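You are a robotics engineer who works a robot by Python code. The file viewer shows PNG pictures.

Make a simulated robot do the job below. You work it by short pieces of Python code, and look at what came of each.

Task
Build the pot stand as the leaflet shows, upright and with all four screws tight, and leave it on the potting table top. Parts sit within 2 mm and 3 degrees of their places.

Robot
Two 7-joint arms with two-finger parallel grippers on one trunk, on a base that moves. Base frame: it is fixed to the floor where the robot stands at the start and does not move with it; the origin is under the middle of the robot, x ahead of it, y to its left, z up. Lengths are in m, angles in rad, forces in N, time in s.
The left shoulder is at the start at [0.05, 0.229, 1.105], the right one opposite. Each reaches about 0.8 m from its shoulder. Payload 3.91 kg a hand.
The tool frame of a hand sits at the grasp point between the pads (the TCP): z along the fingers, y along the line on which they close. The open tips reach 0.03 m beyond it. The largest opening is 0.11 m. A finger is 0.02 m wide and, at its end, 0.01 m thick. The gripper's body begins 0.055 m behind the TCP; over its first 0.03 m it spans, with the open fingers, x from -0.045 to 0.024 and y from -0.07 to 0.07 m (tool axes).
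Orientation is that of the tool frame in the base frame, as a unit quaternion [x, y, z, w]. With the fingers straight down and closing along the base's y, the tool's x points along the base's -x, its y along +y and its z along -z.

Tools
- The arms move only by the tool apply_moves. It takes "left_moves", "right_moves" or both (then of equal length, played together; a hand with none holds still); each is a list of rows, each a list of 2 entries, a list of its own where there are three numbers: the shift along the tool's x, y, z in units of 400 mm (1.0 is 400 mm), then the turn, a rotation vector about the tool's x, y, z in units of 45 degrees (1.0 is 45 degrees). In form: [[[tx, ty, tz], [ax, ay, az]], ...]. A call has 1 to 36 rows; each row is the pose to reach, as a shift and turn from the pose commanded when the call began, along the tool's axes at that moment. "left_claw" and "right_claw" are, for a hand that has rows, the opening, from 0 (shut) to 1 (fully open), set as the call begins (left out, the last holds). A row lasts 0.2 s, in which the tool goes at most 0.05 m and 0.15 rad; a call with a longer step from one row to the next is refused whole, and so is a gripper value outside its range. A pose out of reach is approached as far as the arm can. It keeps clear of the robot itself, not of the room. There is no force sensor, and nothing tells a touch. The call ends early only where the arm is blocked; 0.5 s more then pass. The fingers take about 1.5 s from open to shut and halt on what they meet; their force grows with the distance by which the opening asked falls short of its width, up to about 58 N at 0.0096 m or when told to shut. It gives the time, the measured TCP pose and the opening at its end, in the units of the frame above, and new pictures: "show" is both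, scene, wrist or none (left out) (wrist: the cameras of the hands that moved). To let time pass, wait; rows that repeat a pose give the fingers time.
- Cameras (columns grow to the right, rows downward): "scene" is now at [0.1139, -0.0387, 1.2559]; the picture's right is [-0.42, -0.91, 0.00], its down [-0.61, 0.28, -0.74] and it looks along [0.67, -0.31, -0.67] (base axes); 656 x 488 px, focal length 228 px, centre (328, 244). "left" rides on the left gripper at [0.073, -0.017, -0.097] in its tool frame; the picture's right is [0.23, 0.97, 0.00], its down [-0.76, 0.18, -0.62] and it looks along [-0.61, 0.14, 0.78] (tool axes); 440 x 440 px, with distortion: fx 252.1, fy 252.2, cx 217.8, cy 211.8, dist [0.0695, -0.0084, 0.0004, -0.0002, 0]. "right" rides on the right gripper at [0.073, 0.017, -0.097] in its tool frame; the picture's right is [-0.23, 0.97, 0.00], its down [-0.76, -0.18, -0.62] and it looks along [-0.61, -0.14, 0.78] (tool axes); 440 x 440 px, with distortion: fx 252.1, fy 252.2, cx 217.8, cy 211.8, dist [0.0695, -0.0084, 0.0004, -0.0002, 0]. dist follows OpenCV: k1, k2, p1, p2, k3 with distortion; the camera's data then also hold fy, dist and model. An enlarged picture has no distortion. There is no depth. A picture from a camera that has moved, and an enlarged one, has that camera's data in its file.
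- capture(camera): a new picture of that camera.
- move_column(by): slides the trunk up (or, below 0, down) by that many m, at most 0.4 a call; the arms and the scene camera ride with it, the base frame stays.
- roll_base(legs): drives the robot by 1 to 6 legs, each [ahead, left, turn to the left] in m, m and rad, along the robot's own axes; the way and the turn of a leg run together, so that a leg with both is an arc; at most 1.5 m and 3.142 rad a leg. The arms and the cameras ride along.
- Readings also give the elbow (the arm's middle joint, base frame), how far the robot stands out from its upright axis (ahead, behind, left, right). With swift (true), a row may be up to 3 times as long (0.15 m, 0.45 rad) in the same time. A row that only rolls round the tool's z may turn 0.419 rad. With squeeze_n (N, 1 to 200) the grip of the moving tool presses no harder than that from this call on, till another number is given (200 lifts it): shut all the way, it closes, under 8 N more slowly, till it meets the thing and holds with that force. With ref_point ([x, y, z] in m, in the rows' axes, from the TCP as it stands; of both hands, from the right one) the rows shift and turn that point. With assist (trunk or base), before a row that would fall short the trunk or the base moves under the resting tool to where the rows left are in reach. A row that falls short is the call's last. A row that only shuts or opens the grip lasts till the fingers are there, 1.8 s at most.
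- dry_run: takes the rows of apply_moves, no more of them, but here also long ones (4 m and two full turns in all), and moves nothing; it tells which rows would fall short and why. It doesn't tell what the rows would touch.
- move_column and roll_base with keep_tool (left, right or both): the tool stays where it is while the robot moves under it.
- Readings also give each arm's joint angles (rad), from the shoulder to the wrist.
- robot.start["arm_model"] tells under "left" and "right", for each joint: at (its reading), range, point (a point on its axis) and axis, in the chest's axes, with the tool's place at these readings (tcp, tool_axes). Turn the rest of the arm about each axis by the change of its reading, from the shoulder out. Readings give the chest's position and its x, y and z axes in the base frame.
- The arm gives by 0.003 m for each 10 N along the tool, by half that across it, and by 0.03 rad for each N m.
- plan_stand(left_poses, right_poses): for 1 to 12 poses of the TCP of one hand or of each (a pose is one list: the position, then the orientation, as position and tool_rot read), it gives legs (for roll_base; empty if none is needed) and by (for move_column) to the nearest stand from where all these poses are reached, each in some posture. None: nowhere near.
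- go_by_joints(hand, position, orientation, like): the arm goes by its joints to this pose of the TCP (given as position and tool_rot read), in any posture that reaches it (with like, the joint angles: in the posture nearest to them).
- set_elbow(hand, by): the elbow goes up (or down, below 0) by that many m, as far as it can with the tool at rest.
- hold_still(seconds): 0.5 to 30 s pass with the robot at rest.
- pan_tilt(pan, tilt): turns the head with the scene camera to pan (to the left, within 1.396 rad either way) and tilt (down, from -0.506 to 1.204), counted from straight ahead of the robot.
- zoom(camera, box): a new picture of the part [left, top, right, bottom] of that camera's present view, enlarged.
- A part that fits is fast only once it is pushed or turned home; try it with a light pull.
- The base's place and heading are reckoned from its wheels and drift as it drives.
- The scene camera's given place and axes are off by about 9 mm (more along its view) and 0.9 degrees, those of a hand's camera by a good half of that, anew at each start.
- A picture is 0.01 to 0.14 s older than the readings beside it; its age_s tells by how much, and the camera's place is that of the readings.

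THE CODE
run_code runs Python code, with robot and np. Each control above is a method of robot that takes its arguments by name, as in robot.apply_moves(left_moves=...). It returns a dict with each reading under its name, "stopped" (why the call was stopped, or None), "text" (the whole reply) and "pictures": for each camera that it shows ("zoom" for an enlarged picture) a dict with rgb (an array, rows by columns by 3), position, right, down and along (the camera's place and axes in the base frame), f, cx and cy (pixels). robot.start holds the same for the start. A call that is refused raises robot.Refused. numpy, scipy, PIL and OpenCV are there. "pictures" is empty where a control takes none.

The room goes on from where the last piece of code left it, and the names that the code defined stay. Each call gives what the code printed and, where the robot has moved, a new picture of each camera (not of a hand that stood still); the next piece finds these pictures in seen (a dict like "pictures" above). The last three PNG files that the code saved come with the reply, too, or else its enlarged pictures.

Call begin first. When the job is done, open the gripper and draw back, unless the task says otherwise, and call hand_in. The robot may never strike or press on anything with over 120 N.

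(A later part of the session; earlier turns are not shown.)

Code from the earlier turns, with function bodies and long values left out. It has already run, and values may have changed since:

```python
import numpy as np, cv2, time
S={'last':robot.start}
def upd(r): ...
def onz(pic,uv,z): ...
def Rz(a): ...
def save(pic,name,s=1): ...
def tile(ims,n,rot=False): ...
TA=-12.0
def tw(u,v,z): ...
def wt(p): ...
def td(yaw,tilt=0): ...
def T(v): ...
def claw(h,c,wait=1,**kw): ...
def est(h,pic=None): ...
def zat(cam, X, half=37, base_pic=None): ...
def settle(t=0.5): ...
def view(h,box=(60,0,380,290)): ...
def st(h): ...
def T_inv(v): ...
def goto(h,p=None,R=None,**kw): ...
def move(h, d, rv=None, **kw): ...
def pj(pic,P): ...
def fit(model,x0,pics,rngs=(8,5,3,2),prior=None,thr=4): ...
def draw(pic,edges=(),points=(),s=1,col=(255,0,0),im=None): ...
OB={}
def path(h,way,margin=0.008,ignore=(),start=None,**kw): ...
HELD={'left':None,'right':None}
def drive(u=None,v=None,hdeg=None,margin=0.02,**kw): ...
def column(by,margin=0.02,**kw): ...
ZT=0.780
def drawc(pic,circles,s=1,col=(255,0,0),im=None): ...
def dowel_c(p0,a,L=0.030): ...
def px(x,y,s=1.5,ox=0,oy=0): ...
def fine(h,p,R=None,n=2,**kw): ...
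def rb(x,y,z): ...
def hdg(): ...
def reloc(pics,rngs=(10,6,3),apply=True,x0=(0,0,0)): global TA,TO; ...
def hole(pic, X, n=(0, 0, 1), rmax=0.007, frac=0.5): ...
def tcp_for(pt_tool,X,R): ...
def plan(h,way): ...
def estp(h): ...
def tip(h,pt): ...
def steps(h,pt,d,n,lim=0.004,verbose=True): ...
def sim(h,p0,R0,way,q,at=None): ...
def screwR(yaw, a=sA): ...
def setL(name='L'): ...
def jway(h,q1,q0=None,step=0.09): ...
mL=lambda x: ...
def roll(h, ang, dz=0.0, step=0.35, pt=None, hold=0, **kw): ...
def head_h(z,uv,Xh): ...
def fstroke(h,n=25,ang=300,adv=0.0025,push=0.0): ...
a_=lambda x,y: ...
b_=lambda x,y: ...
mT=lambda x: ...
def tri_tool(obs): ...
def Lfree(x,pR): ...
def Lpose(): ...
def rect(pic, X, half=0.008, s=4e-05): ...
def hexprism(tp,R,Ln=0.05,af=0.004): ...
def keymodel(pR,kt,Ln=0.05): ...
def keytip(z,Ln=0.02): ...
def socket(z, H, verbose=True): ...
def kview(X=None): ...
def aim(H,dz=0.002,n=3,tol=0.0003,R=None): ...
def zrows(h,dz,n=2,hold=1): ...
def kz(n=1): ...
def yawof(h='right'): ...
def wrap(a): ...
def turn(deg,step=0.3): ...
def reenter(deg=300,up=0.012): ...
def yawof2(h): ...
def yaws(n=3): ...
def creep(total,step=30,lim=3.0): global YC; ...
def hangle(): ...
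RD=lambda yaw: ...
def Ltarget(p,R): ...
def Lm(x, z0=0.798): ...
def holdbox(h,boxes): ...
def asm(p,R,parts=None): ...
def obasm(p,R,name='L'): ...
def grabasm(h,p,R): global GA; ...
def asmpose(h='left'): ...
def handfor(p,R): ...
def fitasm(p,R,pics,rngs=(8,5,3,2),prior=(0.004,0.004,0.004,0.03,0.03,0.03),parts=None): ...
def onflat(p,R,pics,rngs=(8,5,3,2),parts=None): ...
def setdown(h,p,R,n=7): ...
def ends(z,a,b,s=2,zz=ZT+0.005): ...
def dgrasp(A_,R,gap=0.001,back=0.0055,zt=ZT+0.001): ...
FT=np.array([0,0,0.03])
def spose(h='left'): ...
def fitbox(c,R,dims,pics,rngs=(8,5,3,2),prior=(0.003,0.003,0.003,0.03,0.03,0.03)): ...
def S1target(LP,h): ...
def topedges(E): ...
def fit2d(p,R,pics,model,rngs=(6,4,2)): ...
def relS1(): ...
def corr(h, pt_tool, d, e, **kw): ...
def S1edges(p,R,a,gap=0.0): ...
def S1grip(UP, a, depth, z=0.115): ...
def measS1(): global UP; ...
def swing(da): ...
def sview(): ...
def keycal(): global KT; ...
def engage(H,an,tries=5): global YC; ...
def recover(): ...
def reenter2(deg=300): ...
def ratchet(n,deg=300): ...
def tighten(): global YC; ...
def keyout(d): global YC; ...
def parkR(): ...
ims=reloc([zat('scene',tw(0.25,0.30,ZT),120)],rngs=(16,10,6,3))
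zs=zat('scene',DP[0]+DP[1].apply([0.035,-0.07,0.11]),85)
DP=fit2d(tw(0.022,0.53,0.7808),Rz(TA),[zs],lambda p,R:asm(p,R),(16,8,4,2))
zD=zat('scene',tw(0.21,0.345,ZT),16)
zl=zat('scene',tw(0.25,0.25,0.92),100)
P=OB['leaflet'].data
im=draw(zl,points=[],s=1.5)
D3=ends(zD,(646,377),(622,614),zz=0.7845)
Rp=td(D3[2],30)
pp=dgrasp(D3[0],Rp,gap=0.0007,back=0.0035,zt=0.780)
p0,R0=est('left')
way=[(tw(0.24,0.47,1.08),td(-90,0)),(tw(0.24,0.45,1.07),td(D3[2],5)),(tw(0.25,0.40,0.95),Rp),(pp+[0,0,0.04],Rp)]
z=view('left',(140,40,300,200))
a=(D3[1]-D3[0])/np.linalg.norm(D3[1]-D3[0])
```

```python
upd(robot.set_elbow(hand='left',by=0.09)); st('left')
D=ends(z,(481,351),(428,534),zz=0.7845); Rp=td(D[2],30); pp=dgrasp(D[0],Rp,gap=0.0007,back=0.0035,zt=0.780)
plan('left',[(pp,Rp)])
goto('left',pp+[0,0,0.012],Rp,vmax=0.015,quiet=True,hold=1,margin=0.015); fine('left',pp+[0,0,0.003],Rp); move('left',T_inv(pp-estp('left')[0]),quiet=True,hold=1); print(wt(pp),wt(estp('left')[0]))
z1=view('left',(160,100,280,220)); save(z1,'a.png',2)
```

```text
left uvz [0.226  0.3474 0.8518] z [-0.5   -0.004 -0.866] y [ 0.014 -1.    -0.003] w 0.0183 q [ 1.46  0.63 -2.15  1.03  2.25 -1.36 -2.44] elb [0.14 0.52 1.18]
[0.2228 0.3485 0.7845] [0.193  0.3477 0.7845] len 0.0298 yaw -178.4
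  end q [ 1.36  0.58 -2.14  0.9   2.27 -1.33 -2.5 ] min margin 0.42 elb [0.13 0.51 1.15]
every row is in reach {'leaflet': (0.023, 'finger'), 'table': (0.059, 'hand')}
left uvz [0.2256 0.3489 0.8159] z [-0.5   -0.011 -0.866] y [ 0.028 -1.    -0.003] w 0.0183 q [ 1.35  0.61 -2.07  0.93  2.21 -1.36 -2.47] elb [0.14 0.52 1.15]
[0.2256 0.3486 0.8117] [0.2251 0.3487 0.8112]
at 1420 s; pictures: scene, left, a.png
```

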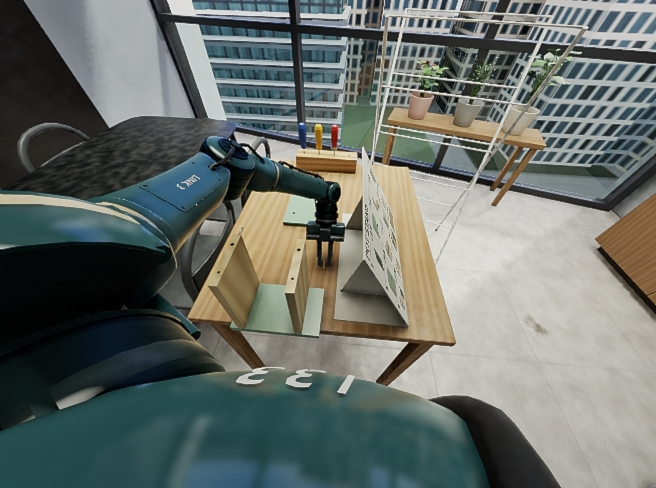

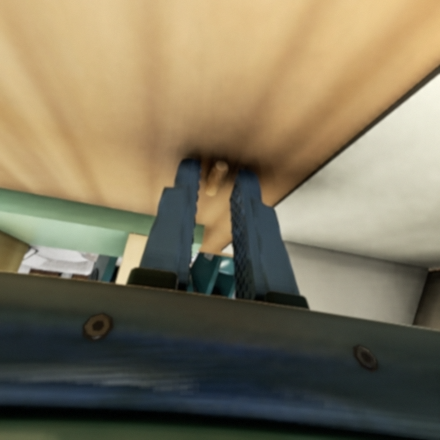

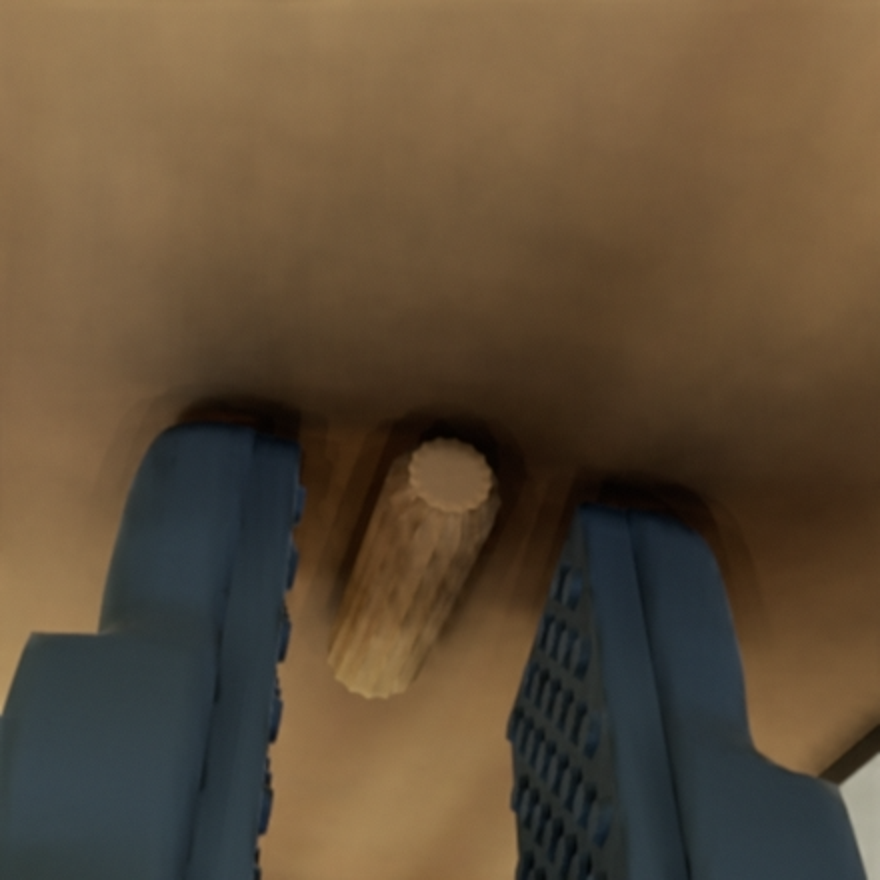

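```python
claw('left',0.0,2,squeeze_n=30); settle(0.5); z2=view('left',(160,100,280,220)); pg=z2['tcp']; print(S['last']['left_grip_width'])
move('left',[0,0,0.03],vmax=0.012,quiet=True,hold=1); z3=view('left',(160,100,280,220))
AX=np.array([-np.cos(np.radians(30)),0,0.5])
rear=pg[1].inv().apply(onz(z2,px(450,475,2),0.7843)-pg[0]); print(rear); rear[1]=0; DT=rear+AX*0.03
p,R=z3['tcp']; save(tile([z2,drawc(z3,dowel_c(p+R.apply(rear),R.apply(AX)))],2),'a.png',2)
path('left',[(tw(0.25,0.41,0.96),Rp),(tw(0.25,0.50,1.12),td(180,0))],vmax=0.03)
r=drive(-0.42,0.36); r=drive(hdeg=0); r=drive(-0.50,0.42); st('left')
```

```text
0.0062
[0.0118 0.0002 0.0245]
clear {'leaflet': (0.039, 'hand')}
left uvz [0.2495 0.5005 1.1189] z [ 0.002 -0.004 -1.   ] y [ 0.005 -1.     0.004] w 0.0062 q [ 2.17  1.32 -1.98  1.72  1.74 -1.71 -2.24] elb [0.05 0.72 1.26]
base [-0.4216  0.3561  0.    ] -29.34 None
base [-0.4214  0.3573  0.    ] -0.35 None
base [-0.4997  0.4224  0.    ] -0.52 None
left uvz [-0.0815  0.8509  1.1184] z [ 0.004 -0.003 -1.   ] y [ 0.488 -0.873  0.004] w 0.0062 q [ 2.17  1.32 -1.98  1.72  1.74 -1.71 -2.24] elb [-0.36  0.95  1.26]
at 1431 s; pictures: scene, right, left, a.png
```

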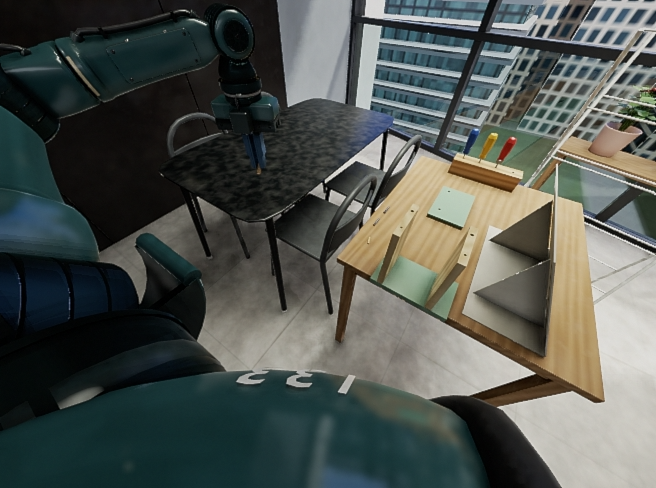

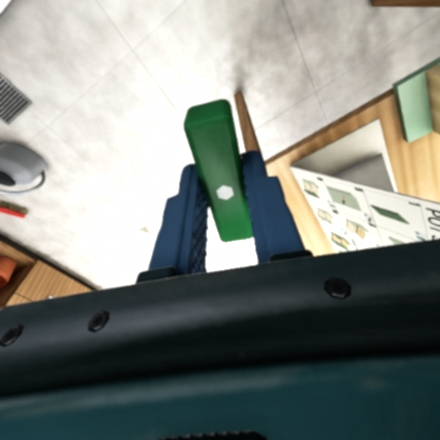

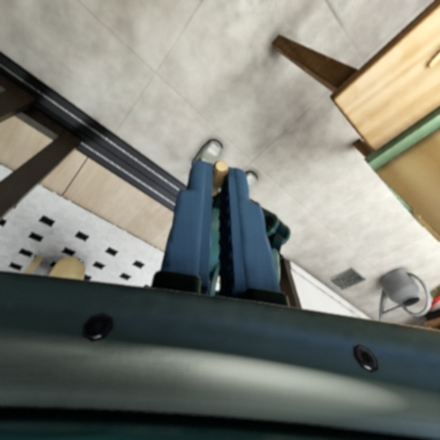

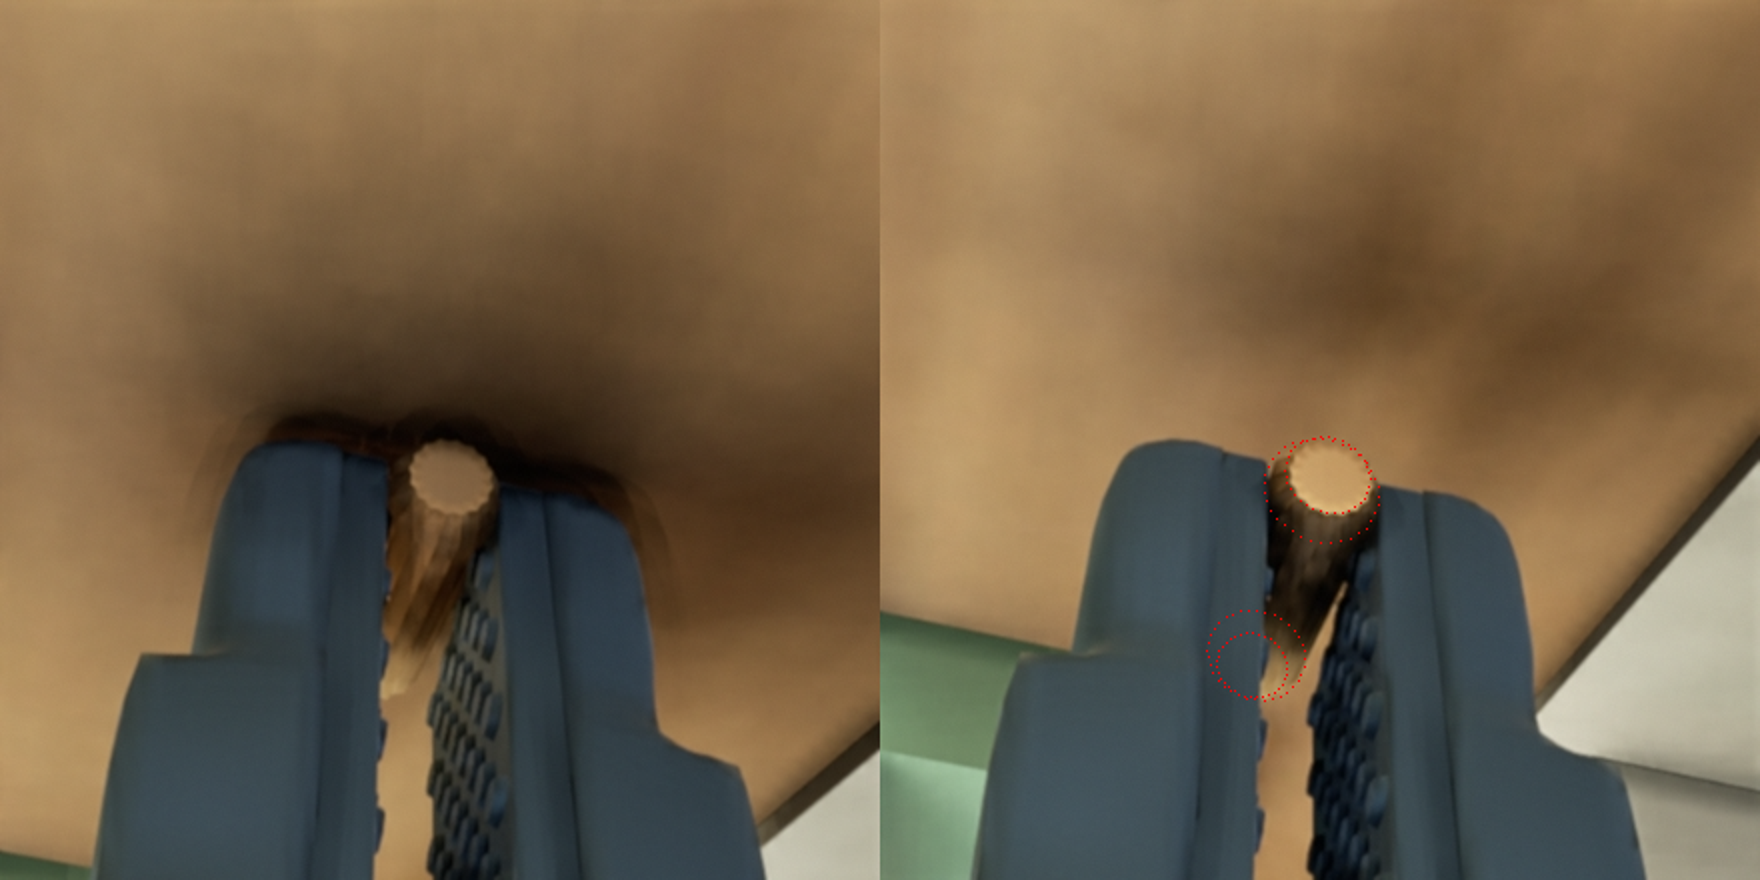

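```python
upd(robot.pan_tilt(pan=0.05,tilt=0.7))
ims=reloc([zat('scene',tw(0.25,0.30,ZT),100)],rngs=(16,10,6,3))
zs=zat('scene',tw(0.06,0.46,0.89),65); DP=fit2d(tw(0.022,0.53,0.7808),Rz(TA),[zs],lambda p,R:asm(p,R),(16,8,4,2)); obasm(*DP)
Xd=DP[0]+DP[1].apply([0.07,-0.14,0.218]); Ri=td(170,-60); print(T_inv(Ri.apply(AX)))
HELD['left']=np.array([np.r_[DT-AX*t,0.004] for t in (0.003,0.015,0.027)])
hv=tcp_for(DT,Xd+T([-0.022,0.004,0.012]),Ri)
p0,R0=est('left'); way=[(tw(-0.03,0.66,1.12),td(190,-30)),(tw(0.02,0.45,1.09),Ri),(hv,Ri)]
qs=sim('left',p0,R0,way,np.array(S['last']['left_joint angles'])); plan('left',way)
path('left',way,vmax=0.03,hold=1)
z=view('left',(150,90,290,230)); Xd2,dia,e=hole(z,Xd); print(wt(Xd),wt(Xd2),dia,e)
p,R=z['tcp']; save(drawc(z,dowel_c(p+R.apply(DT-AX*0.03),R.apply(AX))+[(Xd2,[0,0,1],0.004)],s=2),'a.png')
```

```text
n 160 med px 0.74
table shift [-0.0089 -0.0014  0.0028]
n 366 med px 0.23
fit2d [7.  0.6] -0.4
[-0.  0. -1.]
  start [ 2.17  1.32 -1.98  1.72  1.74 -1.71 -2.24] end [ 1.74  0.23 -1.99  1.84  0.5  -1.22 -1.28] margin 0.31 min|q6| 1.22 maxstep 0.06 err 0.000 {'L': (0.011, 'held')}
  end q [ 1.74  0.23 -1.99  1.84  0.5  -1.22 -1.28] min margin 0.31 elb [-0.13  0.7   1.26]
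every row is in reach {'L': (0.011, 'held')}
clear {'L': (0.011, 'held')}
left uvz [0.0487 0.3989 1.0431] z [ 0.85  -0.15  -0.505] y [-0.174 -0.985 -0.   ] w 0.0062 q [ 1.73  0.23 -1.98  1.83  0.5  -1.22 -1.3 ] elb [-0.13  0.7   1.26]
[0.0981 0.3901 0.9988] [0.0922 0.3849 0.9988] 0.011018666787736817 0.000961528870250443
at 1436 s; pictures: scene, left, a.png
```

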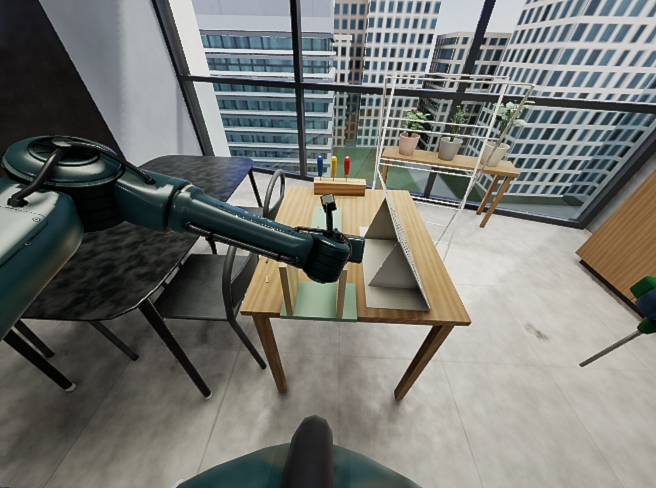

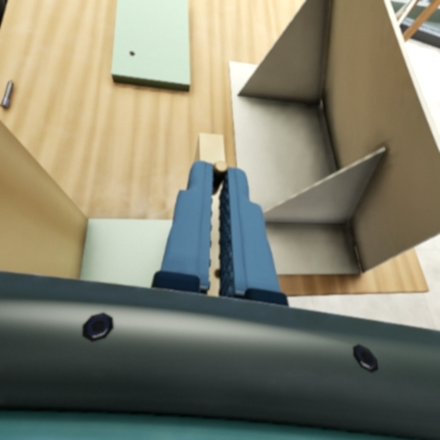

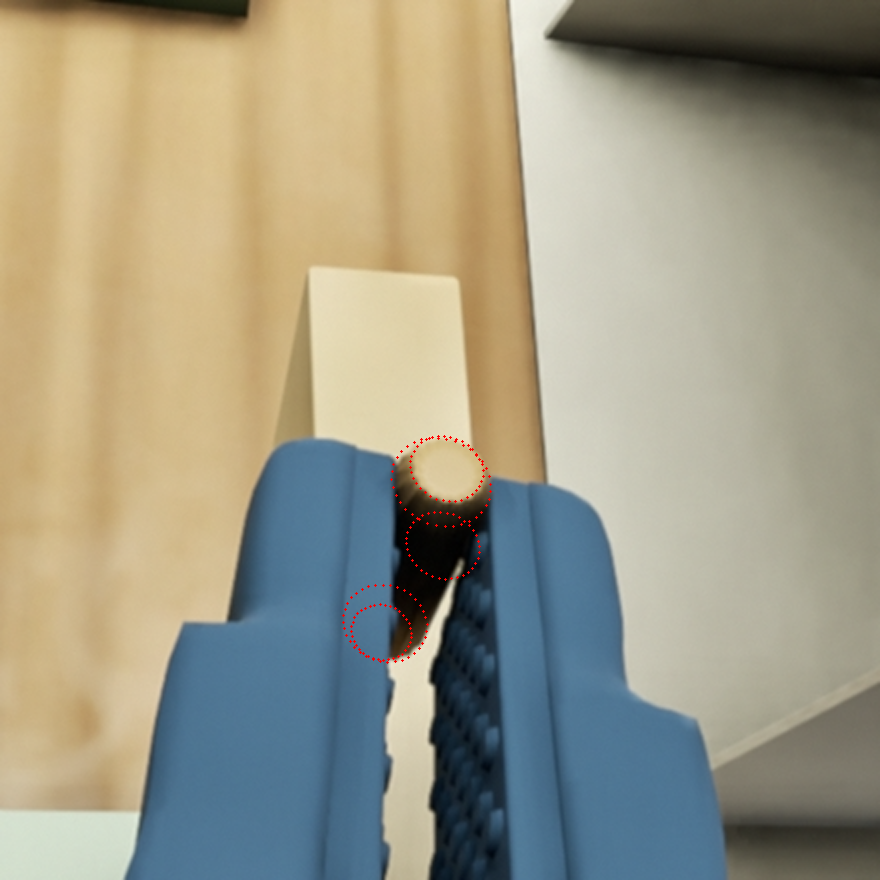

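```python
move('left',[-0.018,0.003,-0.004],quiet=True,hold=1,margin=0.003)
z=view('left',(150,90,290,230)); Xd2,dia,e=hole(z,Xd,rmax=0.005); print(wt(Xd),wt(Xd2),dia,e)
def shelftop(p,R,k): return topedges(asm(p,R,[k]))
Dz=fit2d(*DP,[z],lambda p,R:shelftop(p,R,'S1'),(10,5,3)); print(wt(Dz[0]+Dz[1].apply([0.07,-0.14,0.218])))
p,R=z['tcp']; save(draw(z,shelftop(*Dz,'S1'),s=2,im=drawc(z,dowel_c(p+R.apply(DT-AX*0.03),R.apply(AX))+[(Xd2,[0,0,1],0.004)],s=2)),'a.png')
```

```text
[0.0981 0.3901 0.9988] [0.0975 0.3899 0.9988] 0.008014246423070423 2.2567915234421917e-05
n 50 med px 0.09
fit2d [-1.5 -0.6] 0.3
[0.0973 0.3898 0.9988]
at 1437 s; pictures: scene, left, a.png
```

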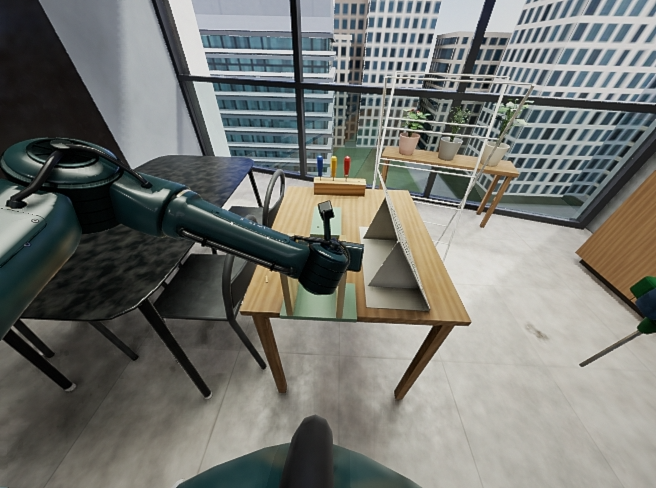

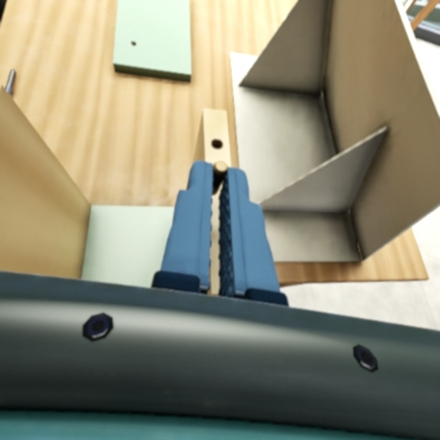

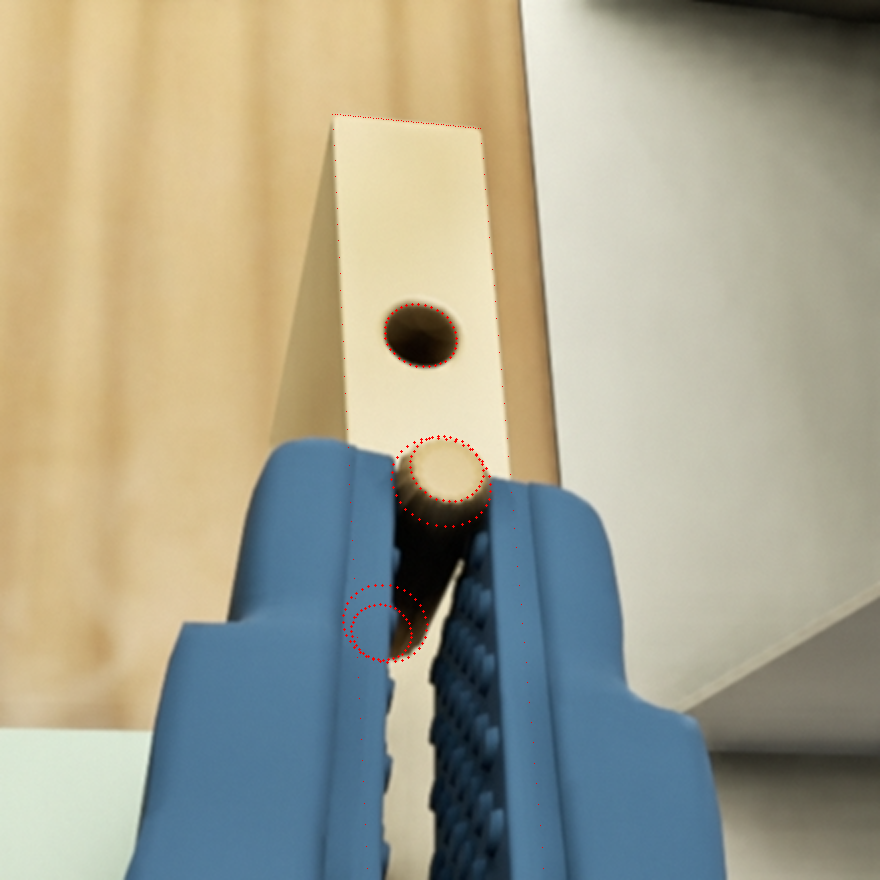

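```python
fine('left',tcp_for(DT,Xd2+[0,0,0.003],Ri),Ri,ignore=('L',))
def dalign(k,y):
    for i in range(3):
        z=view('left',(170,120,270,220)); P=lambda x:(Dz[0]+T([x[0],x[1],0]),Dz[1])
        x=fit(lambda x:shelftop(*P(x),k),[0,0],[z],rngs=(12,6,3)); Xn=P(x)[0]+P(x)[1].apply([0.07,y,0.218]); p,R=z['tcp']; d=T_inv(Xn-(p+R.apply(DT))); print((x*1e3).round(1),(d*1e3).round(2))
        im=draw(z,shelftop(*P(x),k),s=2,im=drawc(z,dowel_c(p+R.apply(DT-AX*0.03),R.apply(AX))+[(Xn,[0,0,1],0.004)],s=2))
        if np.abs(d[:2]).max()<0.0004 or np.abs(x).max()>0.002: break
        move('left',[d[0],d[1],0],quiet=True,hold=1,ignore=('L',))
    save(im,'a.png')
dalign('S1',-0.14)
```

```text
left uvz [0.0709 0.3947 1.0334] z [ 0.855 -0.15  -0.497] y [-0.171 -0.985  0.003] w 0.0062 q [ 1.69  0.21 -1.99  1.74  0.48 -1.17 -1.31] elb [-0.13  0.7   1.25]
n 21 med px 0.1
[0.1 0.1] [-0.82  0.14 -2.88]
n 23 med px 0.04
[ 0.1 -0.8] [ 0.59  0.4  -3.42]
n 24 med px 0.13
[ 0.1 -0.9] [ 0.51  0.31 -3.44]
at 1441 s; pictures: scene, left, a.png
```

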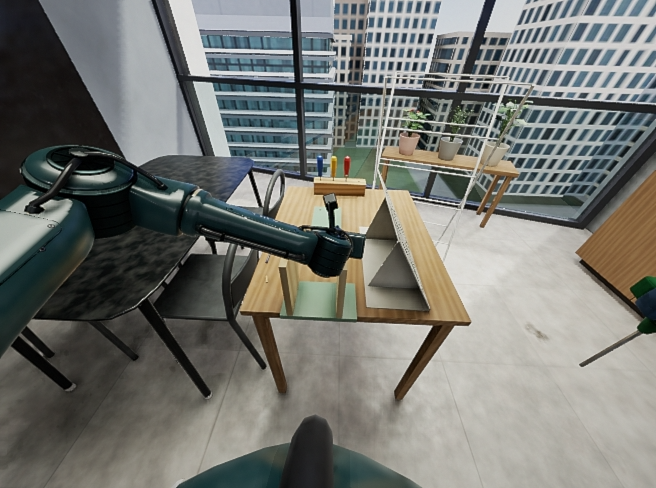

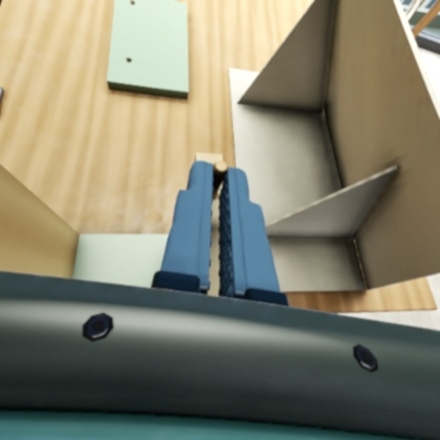

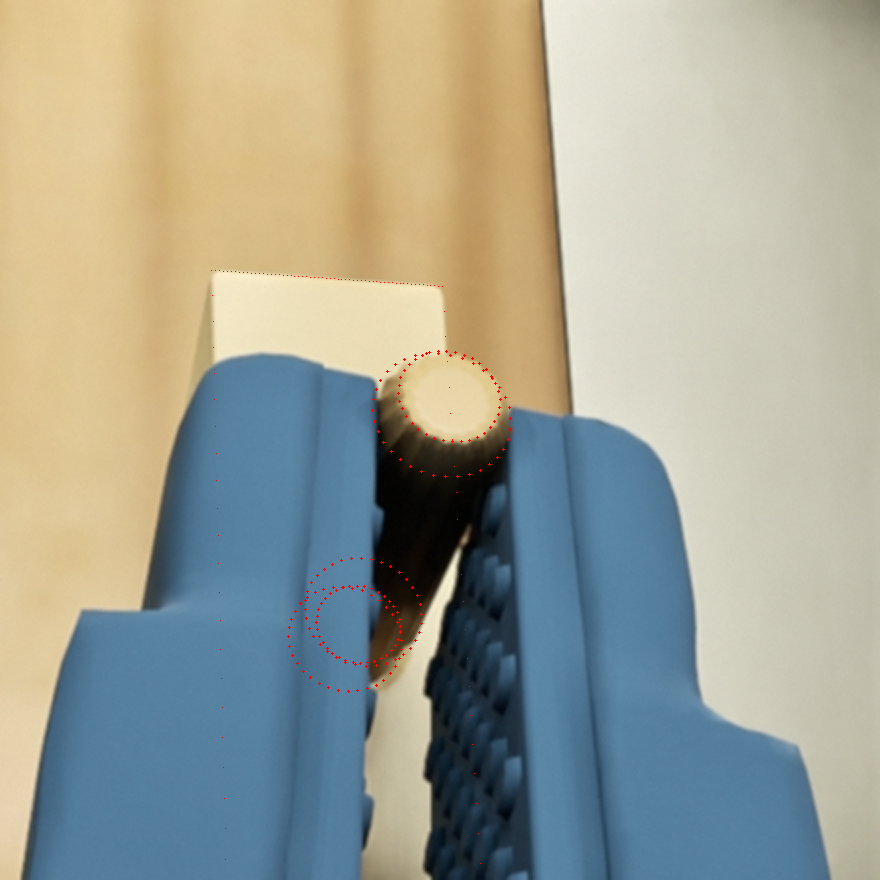

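```python
dev=steps('left',DT,[0,0,-0.002],7,lim=0.004)
z2=view('left',(170,120,270,220)); p,R=z2['tcp']
save(drawc(z2,dowel_c(p+R.apply(DT-AX*0.03),R.apply(AX))+[(Xd2,[0,0,1],0.004)],s=2),'a.png')
```

```text
0 [0.0974 0.3913 0.9998] dev mm [-0.8  0.8 -0.5]
1 [0.0975 0.3901 0.9989] dev mm [-0.7 -0.5  0.6]
2 [0.0967 0.3911 0.9958] dev mm [-1.4  0.5 -0.5]
3 [0.0976 0.3906 0.9946] dev mm [-0.6  0.1  0.4]
4 [0.0982 0.39   0.9948] dev mm [ 0.1 -0.6  2.6]
5 [0.0989 0.3904 0.9926] dev mm [ 0.8 -0.2  2.4]
6 [0.0987 0.3899 0.9918] dev mm [ 0.5 -0.7  3.5]
at 1444 s; pictures: scene, left, a.png
```

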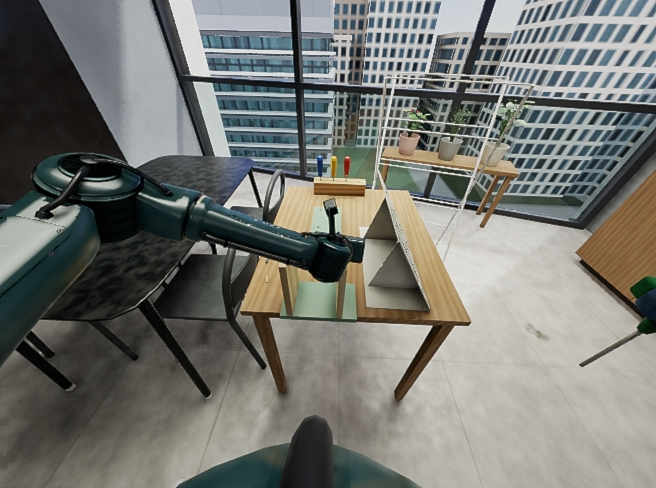

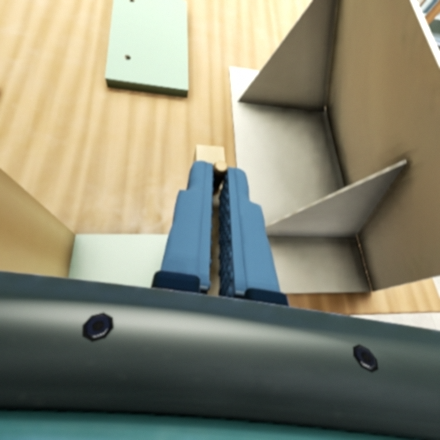

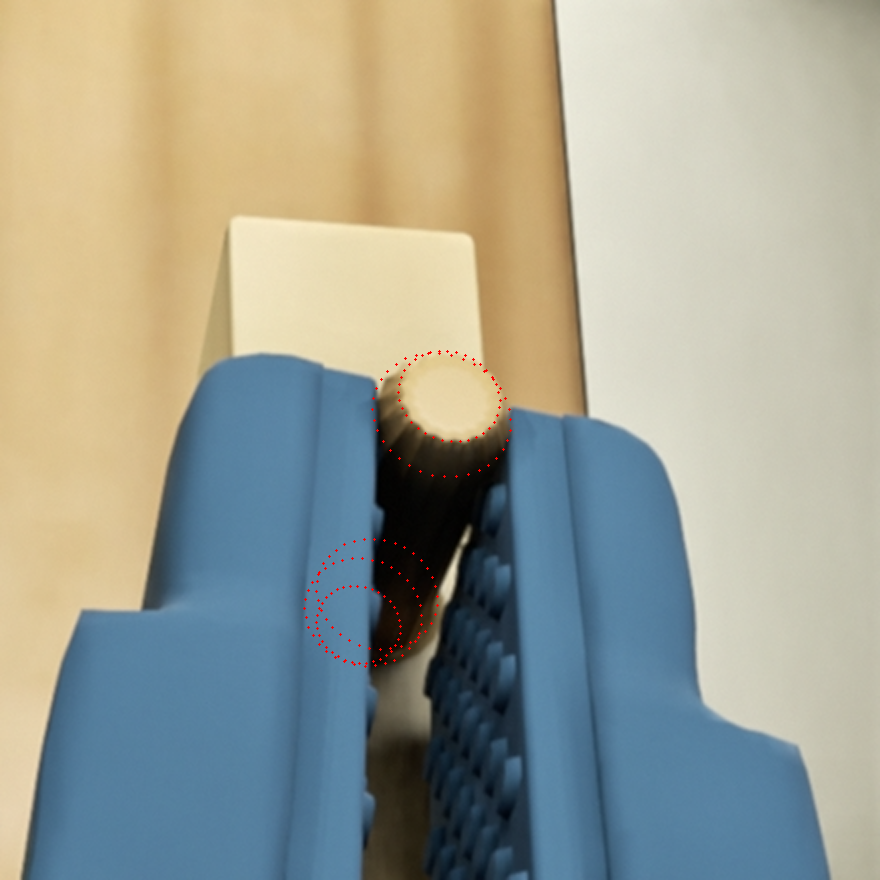

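```python
move('left',[0,0,0.003],quiet=True,hold=1,margin=-1); claw('left',0.2,2); HELD['left']=np.zeros((0,4))
move('left',[-0.015,0.002,0.045],quiet=True,margin=-1,vmax=0.015)
path('left',[(tw(0.0,0.55,1.13),td(185,-30)),(tw(-0.06,0.80,1.14),td(205,0))],claw=0.0,vmax=0.04,quiet=True)
def tonear(u=-0.335,v=0.40,h=-25):
    r=drive(-0.40,v); r=drive(hdeg=h); r=drive(u,v); upd(robot.pan_tilt(pan=0.45,tilt=0.85))
    return reloc([zat('scene',tw(0.25,0.30,ZT),120)],rngs=(16,10,6,3))
tonear()
zs=zat('scene',tw(0.06,0.46,0.89),85); DP=fit2d(tw(0.02,0.53,0.7808),Rz(TA),[zs],lambda p,R:asm(p,R),(16,8,4,2)); obasm(*DP)
Xd=DP[0]+DP[1].apply([0.07,-0.14,0.218]); zs=zat('scene',Xd+[0,0,0.01],16)
save(drawc(zs,dowel_c(Xd-[0,0,0.007],np.array([0,0,1])),s=1.5),'a.png'); st('left')
```

```text
base [-0.4004  0.3985  0.    ] -0.45 None
base [-0.4015  0.3994  0.    ] -25.15 None
base [-0.3374  0.4005  0.    ] -24.98 None
n 178 med px 0.63
table shift [0.0106 0.0031 0.0026]
n 324 med px 0.17
fit2d [-1.3  0.3] -0.13
left uvz [0.2007 0.5593 1.1404] z [ 0.002  0.001 -1.   ] y [ 0.009 -1.    -0.001] w 0.0 q [ 2.09  1.22 -1.84  1.76  1.78 -1.75 -2.15] elb [0.02 0.79 1.27]
at 1456 s; pictures: scene, right, left, a.png
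```

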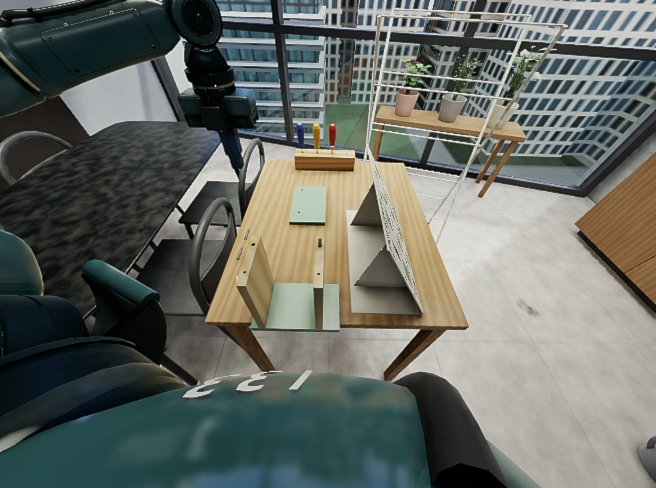

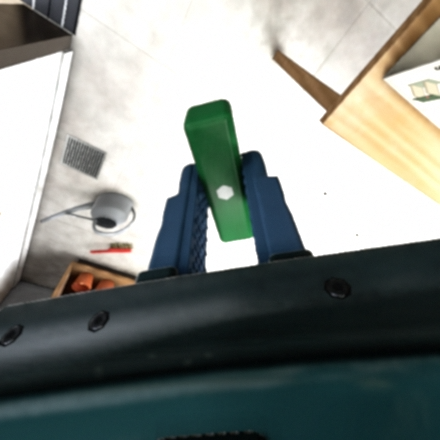

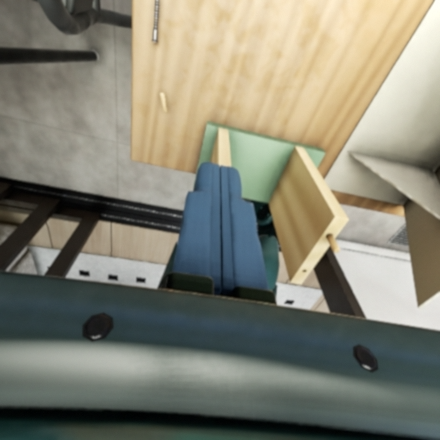

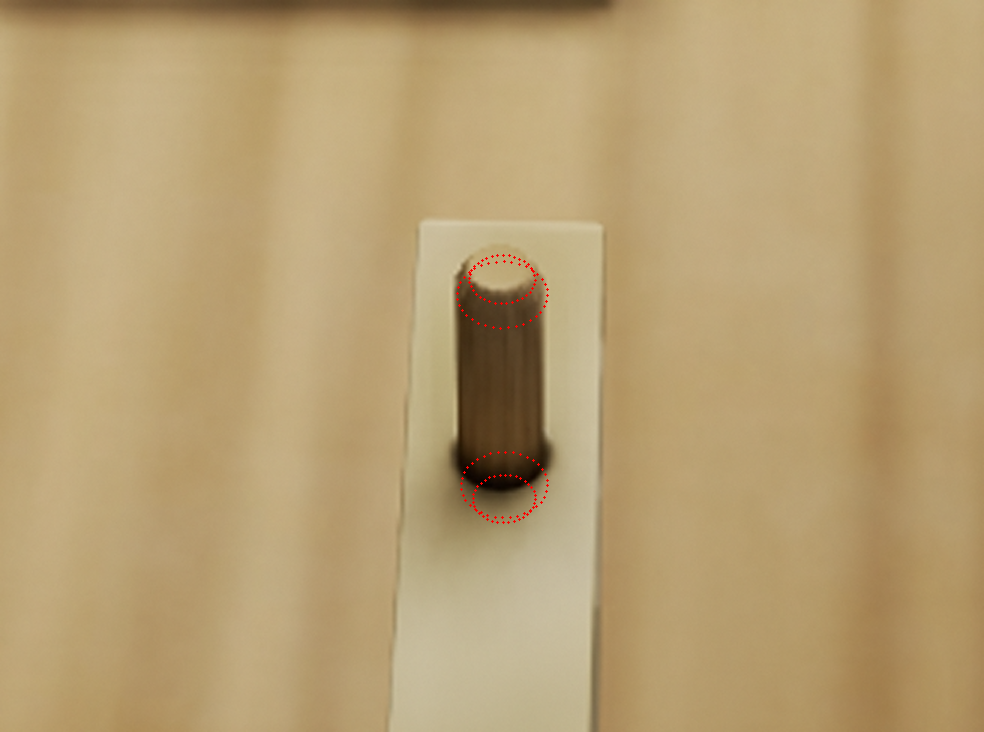

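```python
import inspect
names=['goto','path','move','fine','steps','claw','st','est','estp','tip','drive','tonear','column','td','RD','RU','tf','dgrasp','dalign','fit2d','shelftop','topedges','zat','cap','view','reloc','test']
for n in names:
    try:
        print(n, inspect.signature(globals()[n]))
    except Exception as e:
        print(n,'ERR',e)
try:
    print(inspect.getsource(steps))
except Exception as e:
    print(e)
print(st('left')); print(rb(), hdg())
print(DP, Xd)
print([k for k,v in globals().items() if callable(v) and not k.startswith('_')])
```

```text
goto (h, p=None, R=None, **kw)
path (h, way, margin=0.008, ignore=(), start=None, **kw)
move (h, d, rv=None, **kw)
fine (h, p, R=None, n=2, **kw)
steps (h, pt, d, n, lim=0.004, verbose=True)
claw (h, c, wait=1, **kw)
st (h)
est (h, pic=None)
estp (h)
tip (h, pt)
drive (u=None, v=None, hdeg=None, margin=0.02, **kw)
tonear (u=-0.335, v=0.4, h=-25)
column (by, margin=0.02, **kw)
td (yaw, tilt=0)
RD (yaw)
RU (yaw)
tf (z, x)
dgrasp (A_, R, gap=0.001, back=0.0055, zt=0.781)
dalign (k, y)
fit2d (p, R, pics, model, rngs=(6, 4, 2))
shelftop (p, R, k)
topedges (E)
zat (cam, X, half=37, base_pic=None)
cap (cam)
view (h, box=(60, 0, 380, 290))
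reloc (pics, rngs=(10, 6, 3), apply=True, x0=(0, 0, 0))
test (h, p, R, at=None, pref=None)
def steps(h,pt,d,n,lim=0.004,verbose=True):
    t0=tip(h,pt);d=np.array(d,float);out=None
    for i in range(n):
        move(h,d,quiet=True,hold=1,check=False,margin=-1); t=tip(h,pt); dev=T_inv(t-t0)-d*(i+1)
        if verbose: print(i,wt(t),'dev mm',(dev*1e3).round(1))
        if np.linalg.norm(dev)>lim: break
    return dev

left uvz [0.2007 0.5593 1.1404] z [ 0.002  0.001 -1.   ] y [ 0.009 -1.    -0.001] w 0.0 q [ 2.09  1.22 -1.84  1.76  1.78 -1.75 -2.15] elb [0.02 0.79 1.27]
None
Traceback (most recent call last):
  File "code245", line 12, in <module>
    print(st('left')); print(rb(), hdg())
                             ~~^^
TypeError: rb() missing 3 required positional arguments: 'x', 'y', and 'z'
at 1456 s; pictures: none, as the robot has not moved
```

```python
R=td(180,0)
Xtop=Xd+[0,0,0.024]
p=tcp_for(FT,Xtop+[0,0,0.04],R)
goto('left',p,R,vmax=0.03,ignore=('L',))
fine('left',tcp_for(FT,Xtop+[0,0,0.008],R),R,vmax=0.015,ignore=('L',))
z=view('left',(140,100,300,260))
im=drawc(z,dowel_c(Xd-[0,0,0.006],np.array([0,0,1.]))+[(Xd,[0,0,1],0.004)],s=2)
save(im,'a.png')
z2=zat('scene',Xd+[0,0,0.02],30); save(drawc(z2,dowel_c(Xd-[0,0,0.006],np.array([0,0,1.]))),'b.png')
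print(wt(tip('left',FT)),wt(Xd))
```

```text
left uvz [0.0896 0.3913 1.0918] z [ 0.003  0.002 -1.   ] y [ 0.001 -1.    -0.002] w 0.0 q [ 1.97  0.83 -1.81  2.04  1.83 -1.51 -1.54] elb [0.08 0.69 1.3 ]
left uvz [0.0891 0.39   1.061 ] z [-0.003 -0.003 -1.   ] y [ 0.001 -1.     0.003] w 0.0 q [ 1.92  0.83 -1.86  2.05  1.77 -1.44 -1.53] elb [0.08 0.69 1.28]
[0.0893 0.3899 1.0309] [0.0884 0.3902 0.9988]
at 1460 s; pictures: scene, left, a.png, b.png
```

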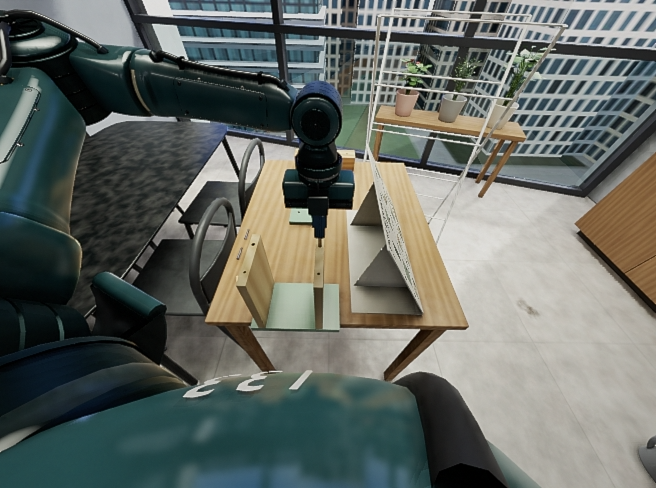

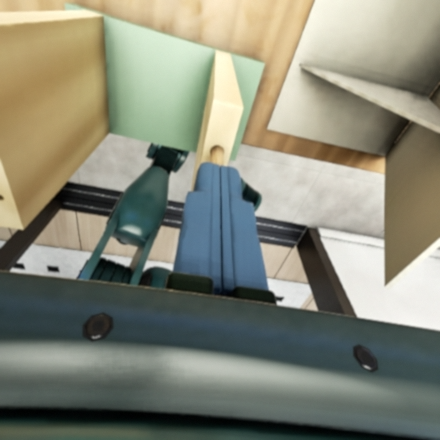

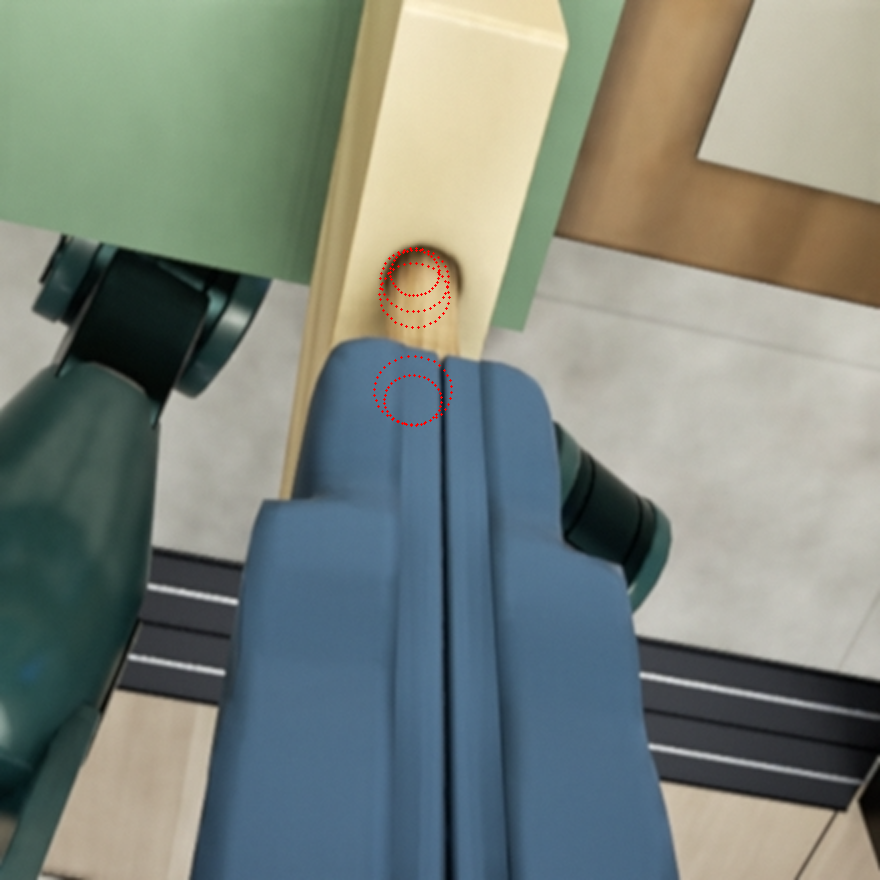

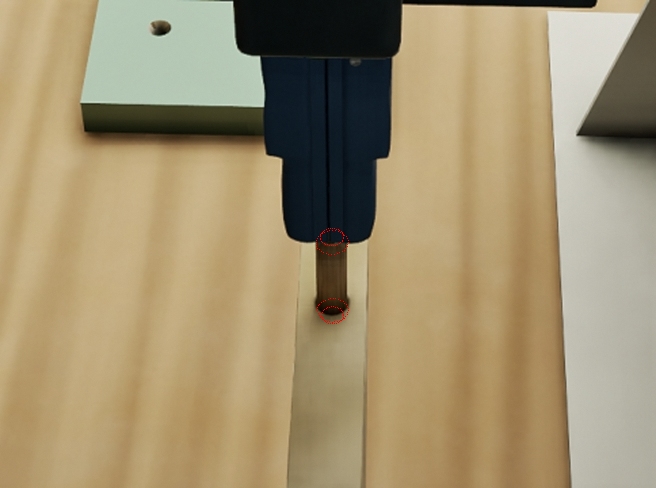

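```python
claw('left',0,squeeze_n=200)
def press(h,X,stop_z,n=22,lim=0.023,step=0.002):
    t0=tip(h,FT); hist=[]
    p0,R0=est(h)
    for i in range(n):
        r=zrows(h,step,1,1); t=tip(h,FT); dev=(t[2]-t0[2])+step*(i+1)
        print(i,wt(t),'proud %.1f'%((t[2]-X[2])*1e3),'dev %.1f'%(dev*1e3),r['stopped'])
        if r['stopped'] or dev>lim or t[2]<stop_z: break
    return dev
d=steps('left',FT,[0,0,-0.002],10,lim=0.012)
print((tip('left',FT)[2]-Xd[2])*1e3)
```

```text
0 [0.0889 0.3909 1.0288] dev mm [-0.4  0.9 -0.2]
1 [0.0886 0.3903 1.0264] dev mm [-0.7  0.3 -0.5]
2 [0.0887 0.3904 1.0242] dev mm [-0.6  0.3 -0.7]
3 [0.0891 0.3897 1.0227] dev mm [-0.2 -0.3 -0.2]
4 [0.0888 0.3888 1.0228] dev mm [-0.4 -1.3  1.8]
5 [0.0889 0.3886 1.022 ] dev mm [-0.4 -1.4  3.1]
6 [0.0886 0.3888 1.0213] dev mm [-0.7 -1.3  4.4]
7 [0.0888 0.3894 1.0205] dev mm [-0.5 -0.6  5.6]
8 [0.089  0.3895 1.0198] dev mm [-0.3 -0.5  6.8]
9 [0.0907 0.3899 1.0181] dev mm [ 1.4 -0.2  7.1]
19.29132624596097
at 1465 s; pictures: scene, left
```

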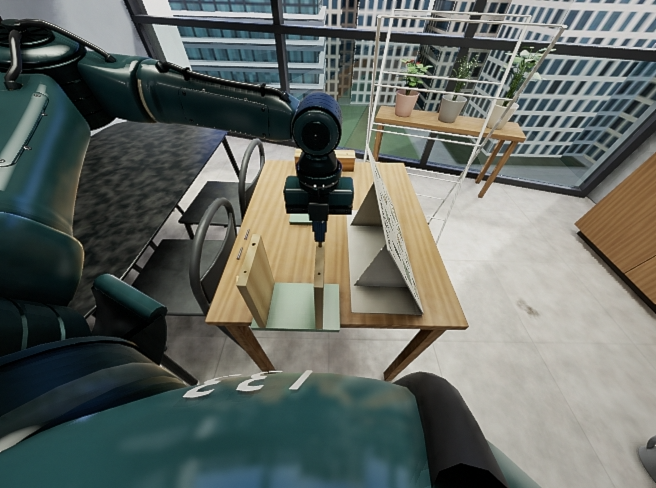

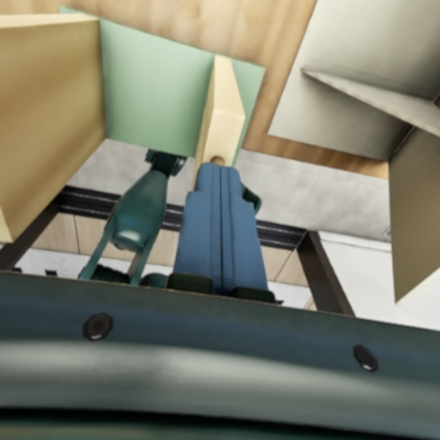

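```python
tot=0.0071
for i in range(12):
    d=steps('left',FT,[0,0,-0.002],1,verbose=False); tot+=d[2]; t=tip('left',FT)
    print(i,wt(t),'proud %.1f'%((t[2]-Xd[2])*1e3),'give %.1f'%(tot*1e3))
    if tot>0.021: break
```

```text
0 [0.0899 0.3902 1.0168] proud 18.0 give 7.8
1 [0.0893 0.3901 1.0162] proud 17.4 give 9.2
2 [0.0896 0.39   1.0148] proud 16.0 give 9.8
3 [0.0891 0.3898 1.014 ] proud 15.2 give 11.0
4 [0.0893 0.3899 1.0122] proud 13.4 give 11.2
5 [0.0897 0.3895 1.0122] proud 13.4 give 13.2
6 [0.0899 0.3894 1.0112] proud 12.4 give 14.2
7 [0.0893 0.3901 1.0103] proud 11.5 give 15.3
8 [0.0898 0.3898 1.0097] proud 10.9 give 16.7
9 [0.0899 0.3901 1.0084] proud 9.6 give 17.4
10 [0.0899 0.3899 1.0076] proud 8.8 give 18.6
11 [0.0893 0.3899 1.0068] proud 8.0 give 19.8
at 1471 s; pictures: scene, left
```

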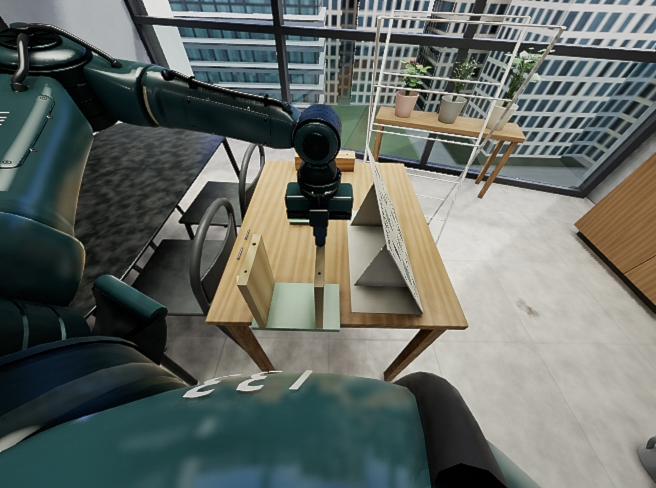

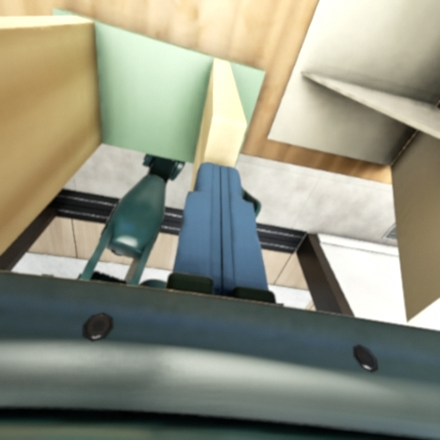

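```python
move('left',[0,0,0.04],vmax=0.015,quiet=True,hold=1,margin=-1)
move('left',[0.03,0,0.01],vmax=0.015,quiet=True,hold=1,margin=-1)
z=view('left',(140,100,300,260))
up=np.array([0,0,1.])
im=drawc(z,dowel_c(Xd-[0,0,0.018],up)[2:]+[(Xd,[0,0,1],0.004)],s=2)
save(draw(z,shelftop(*DP,'S1'),s=2,im=im),'a.png')
z2=zat('scene',Xd+[0,0,0.01],14); save(drawc(z2,dowel_c(Xd-[0,0,0.018],up)[2:]+[(Xd,[0,0,1],0.004)]),'b.png'); save(z2['rgb'],'c.png')
```

```text
at 1474 s; pictures: scene, left, a.png, b.png, c.png
```

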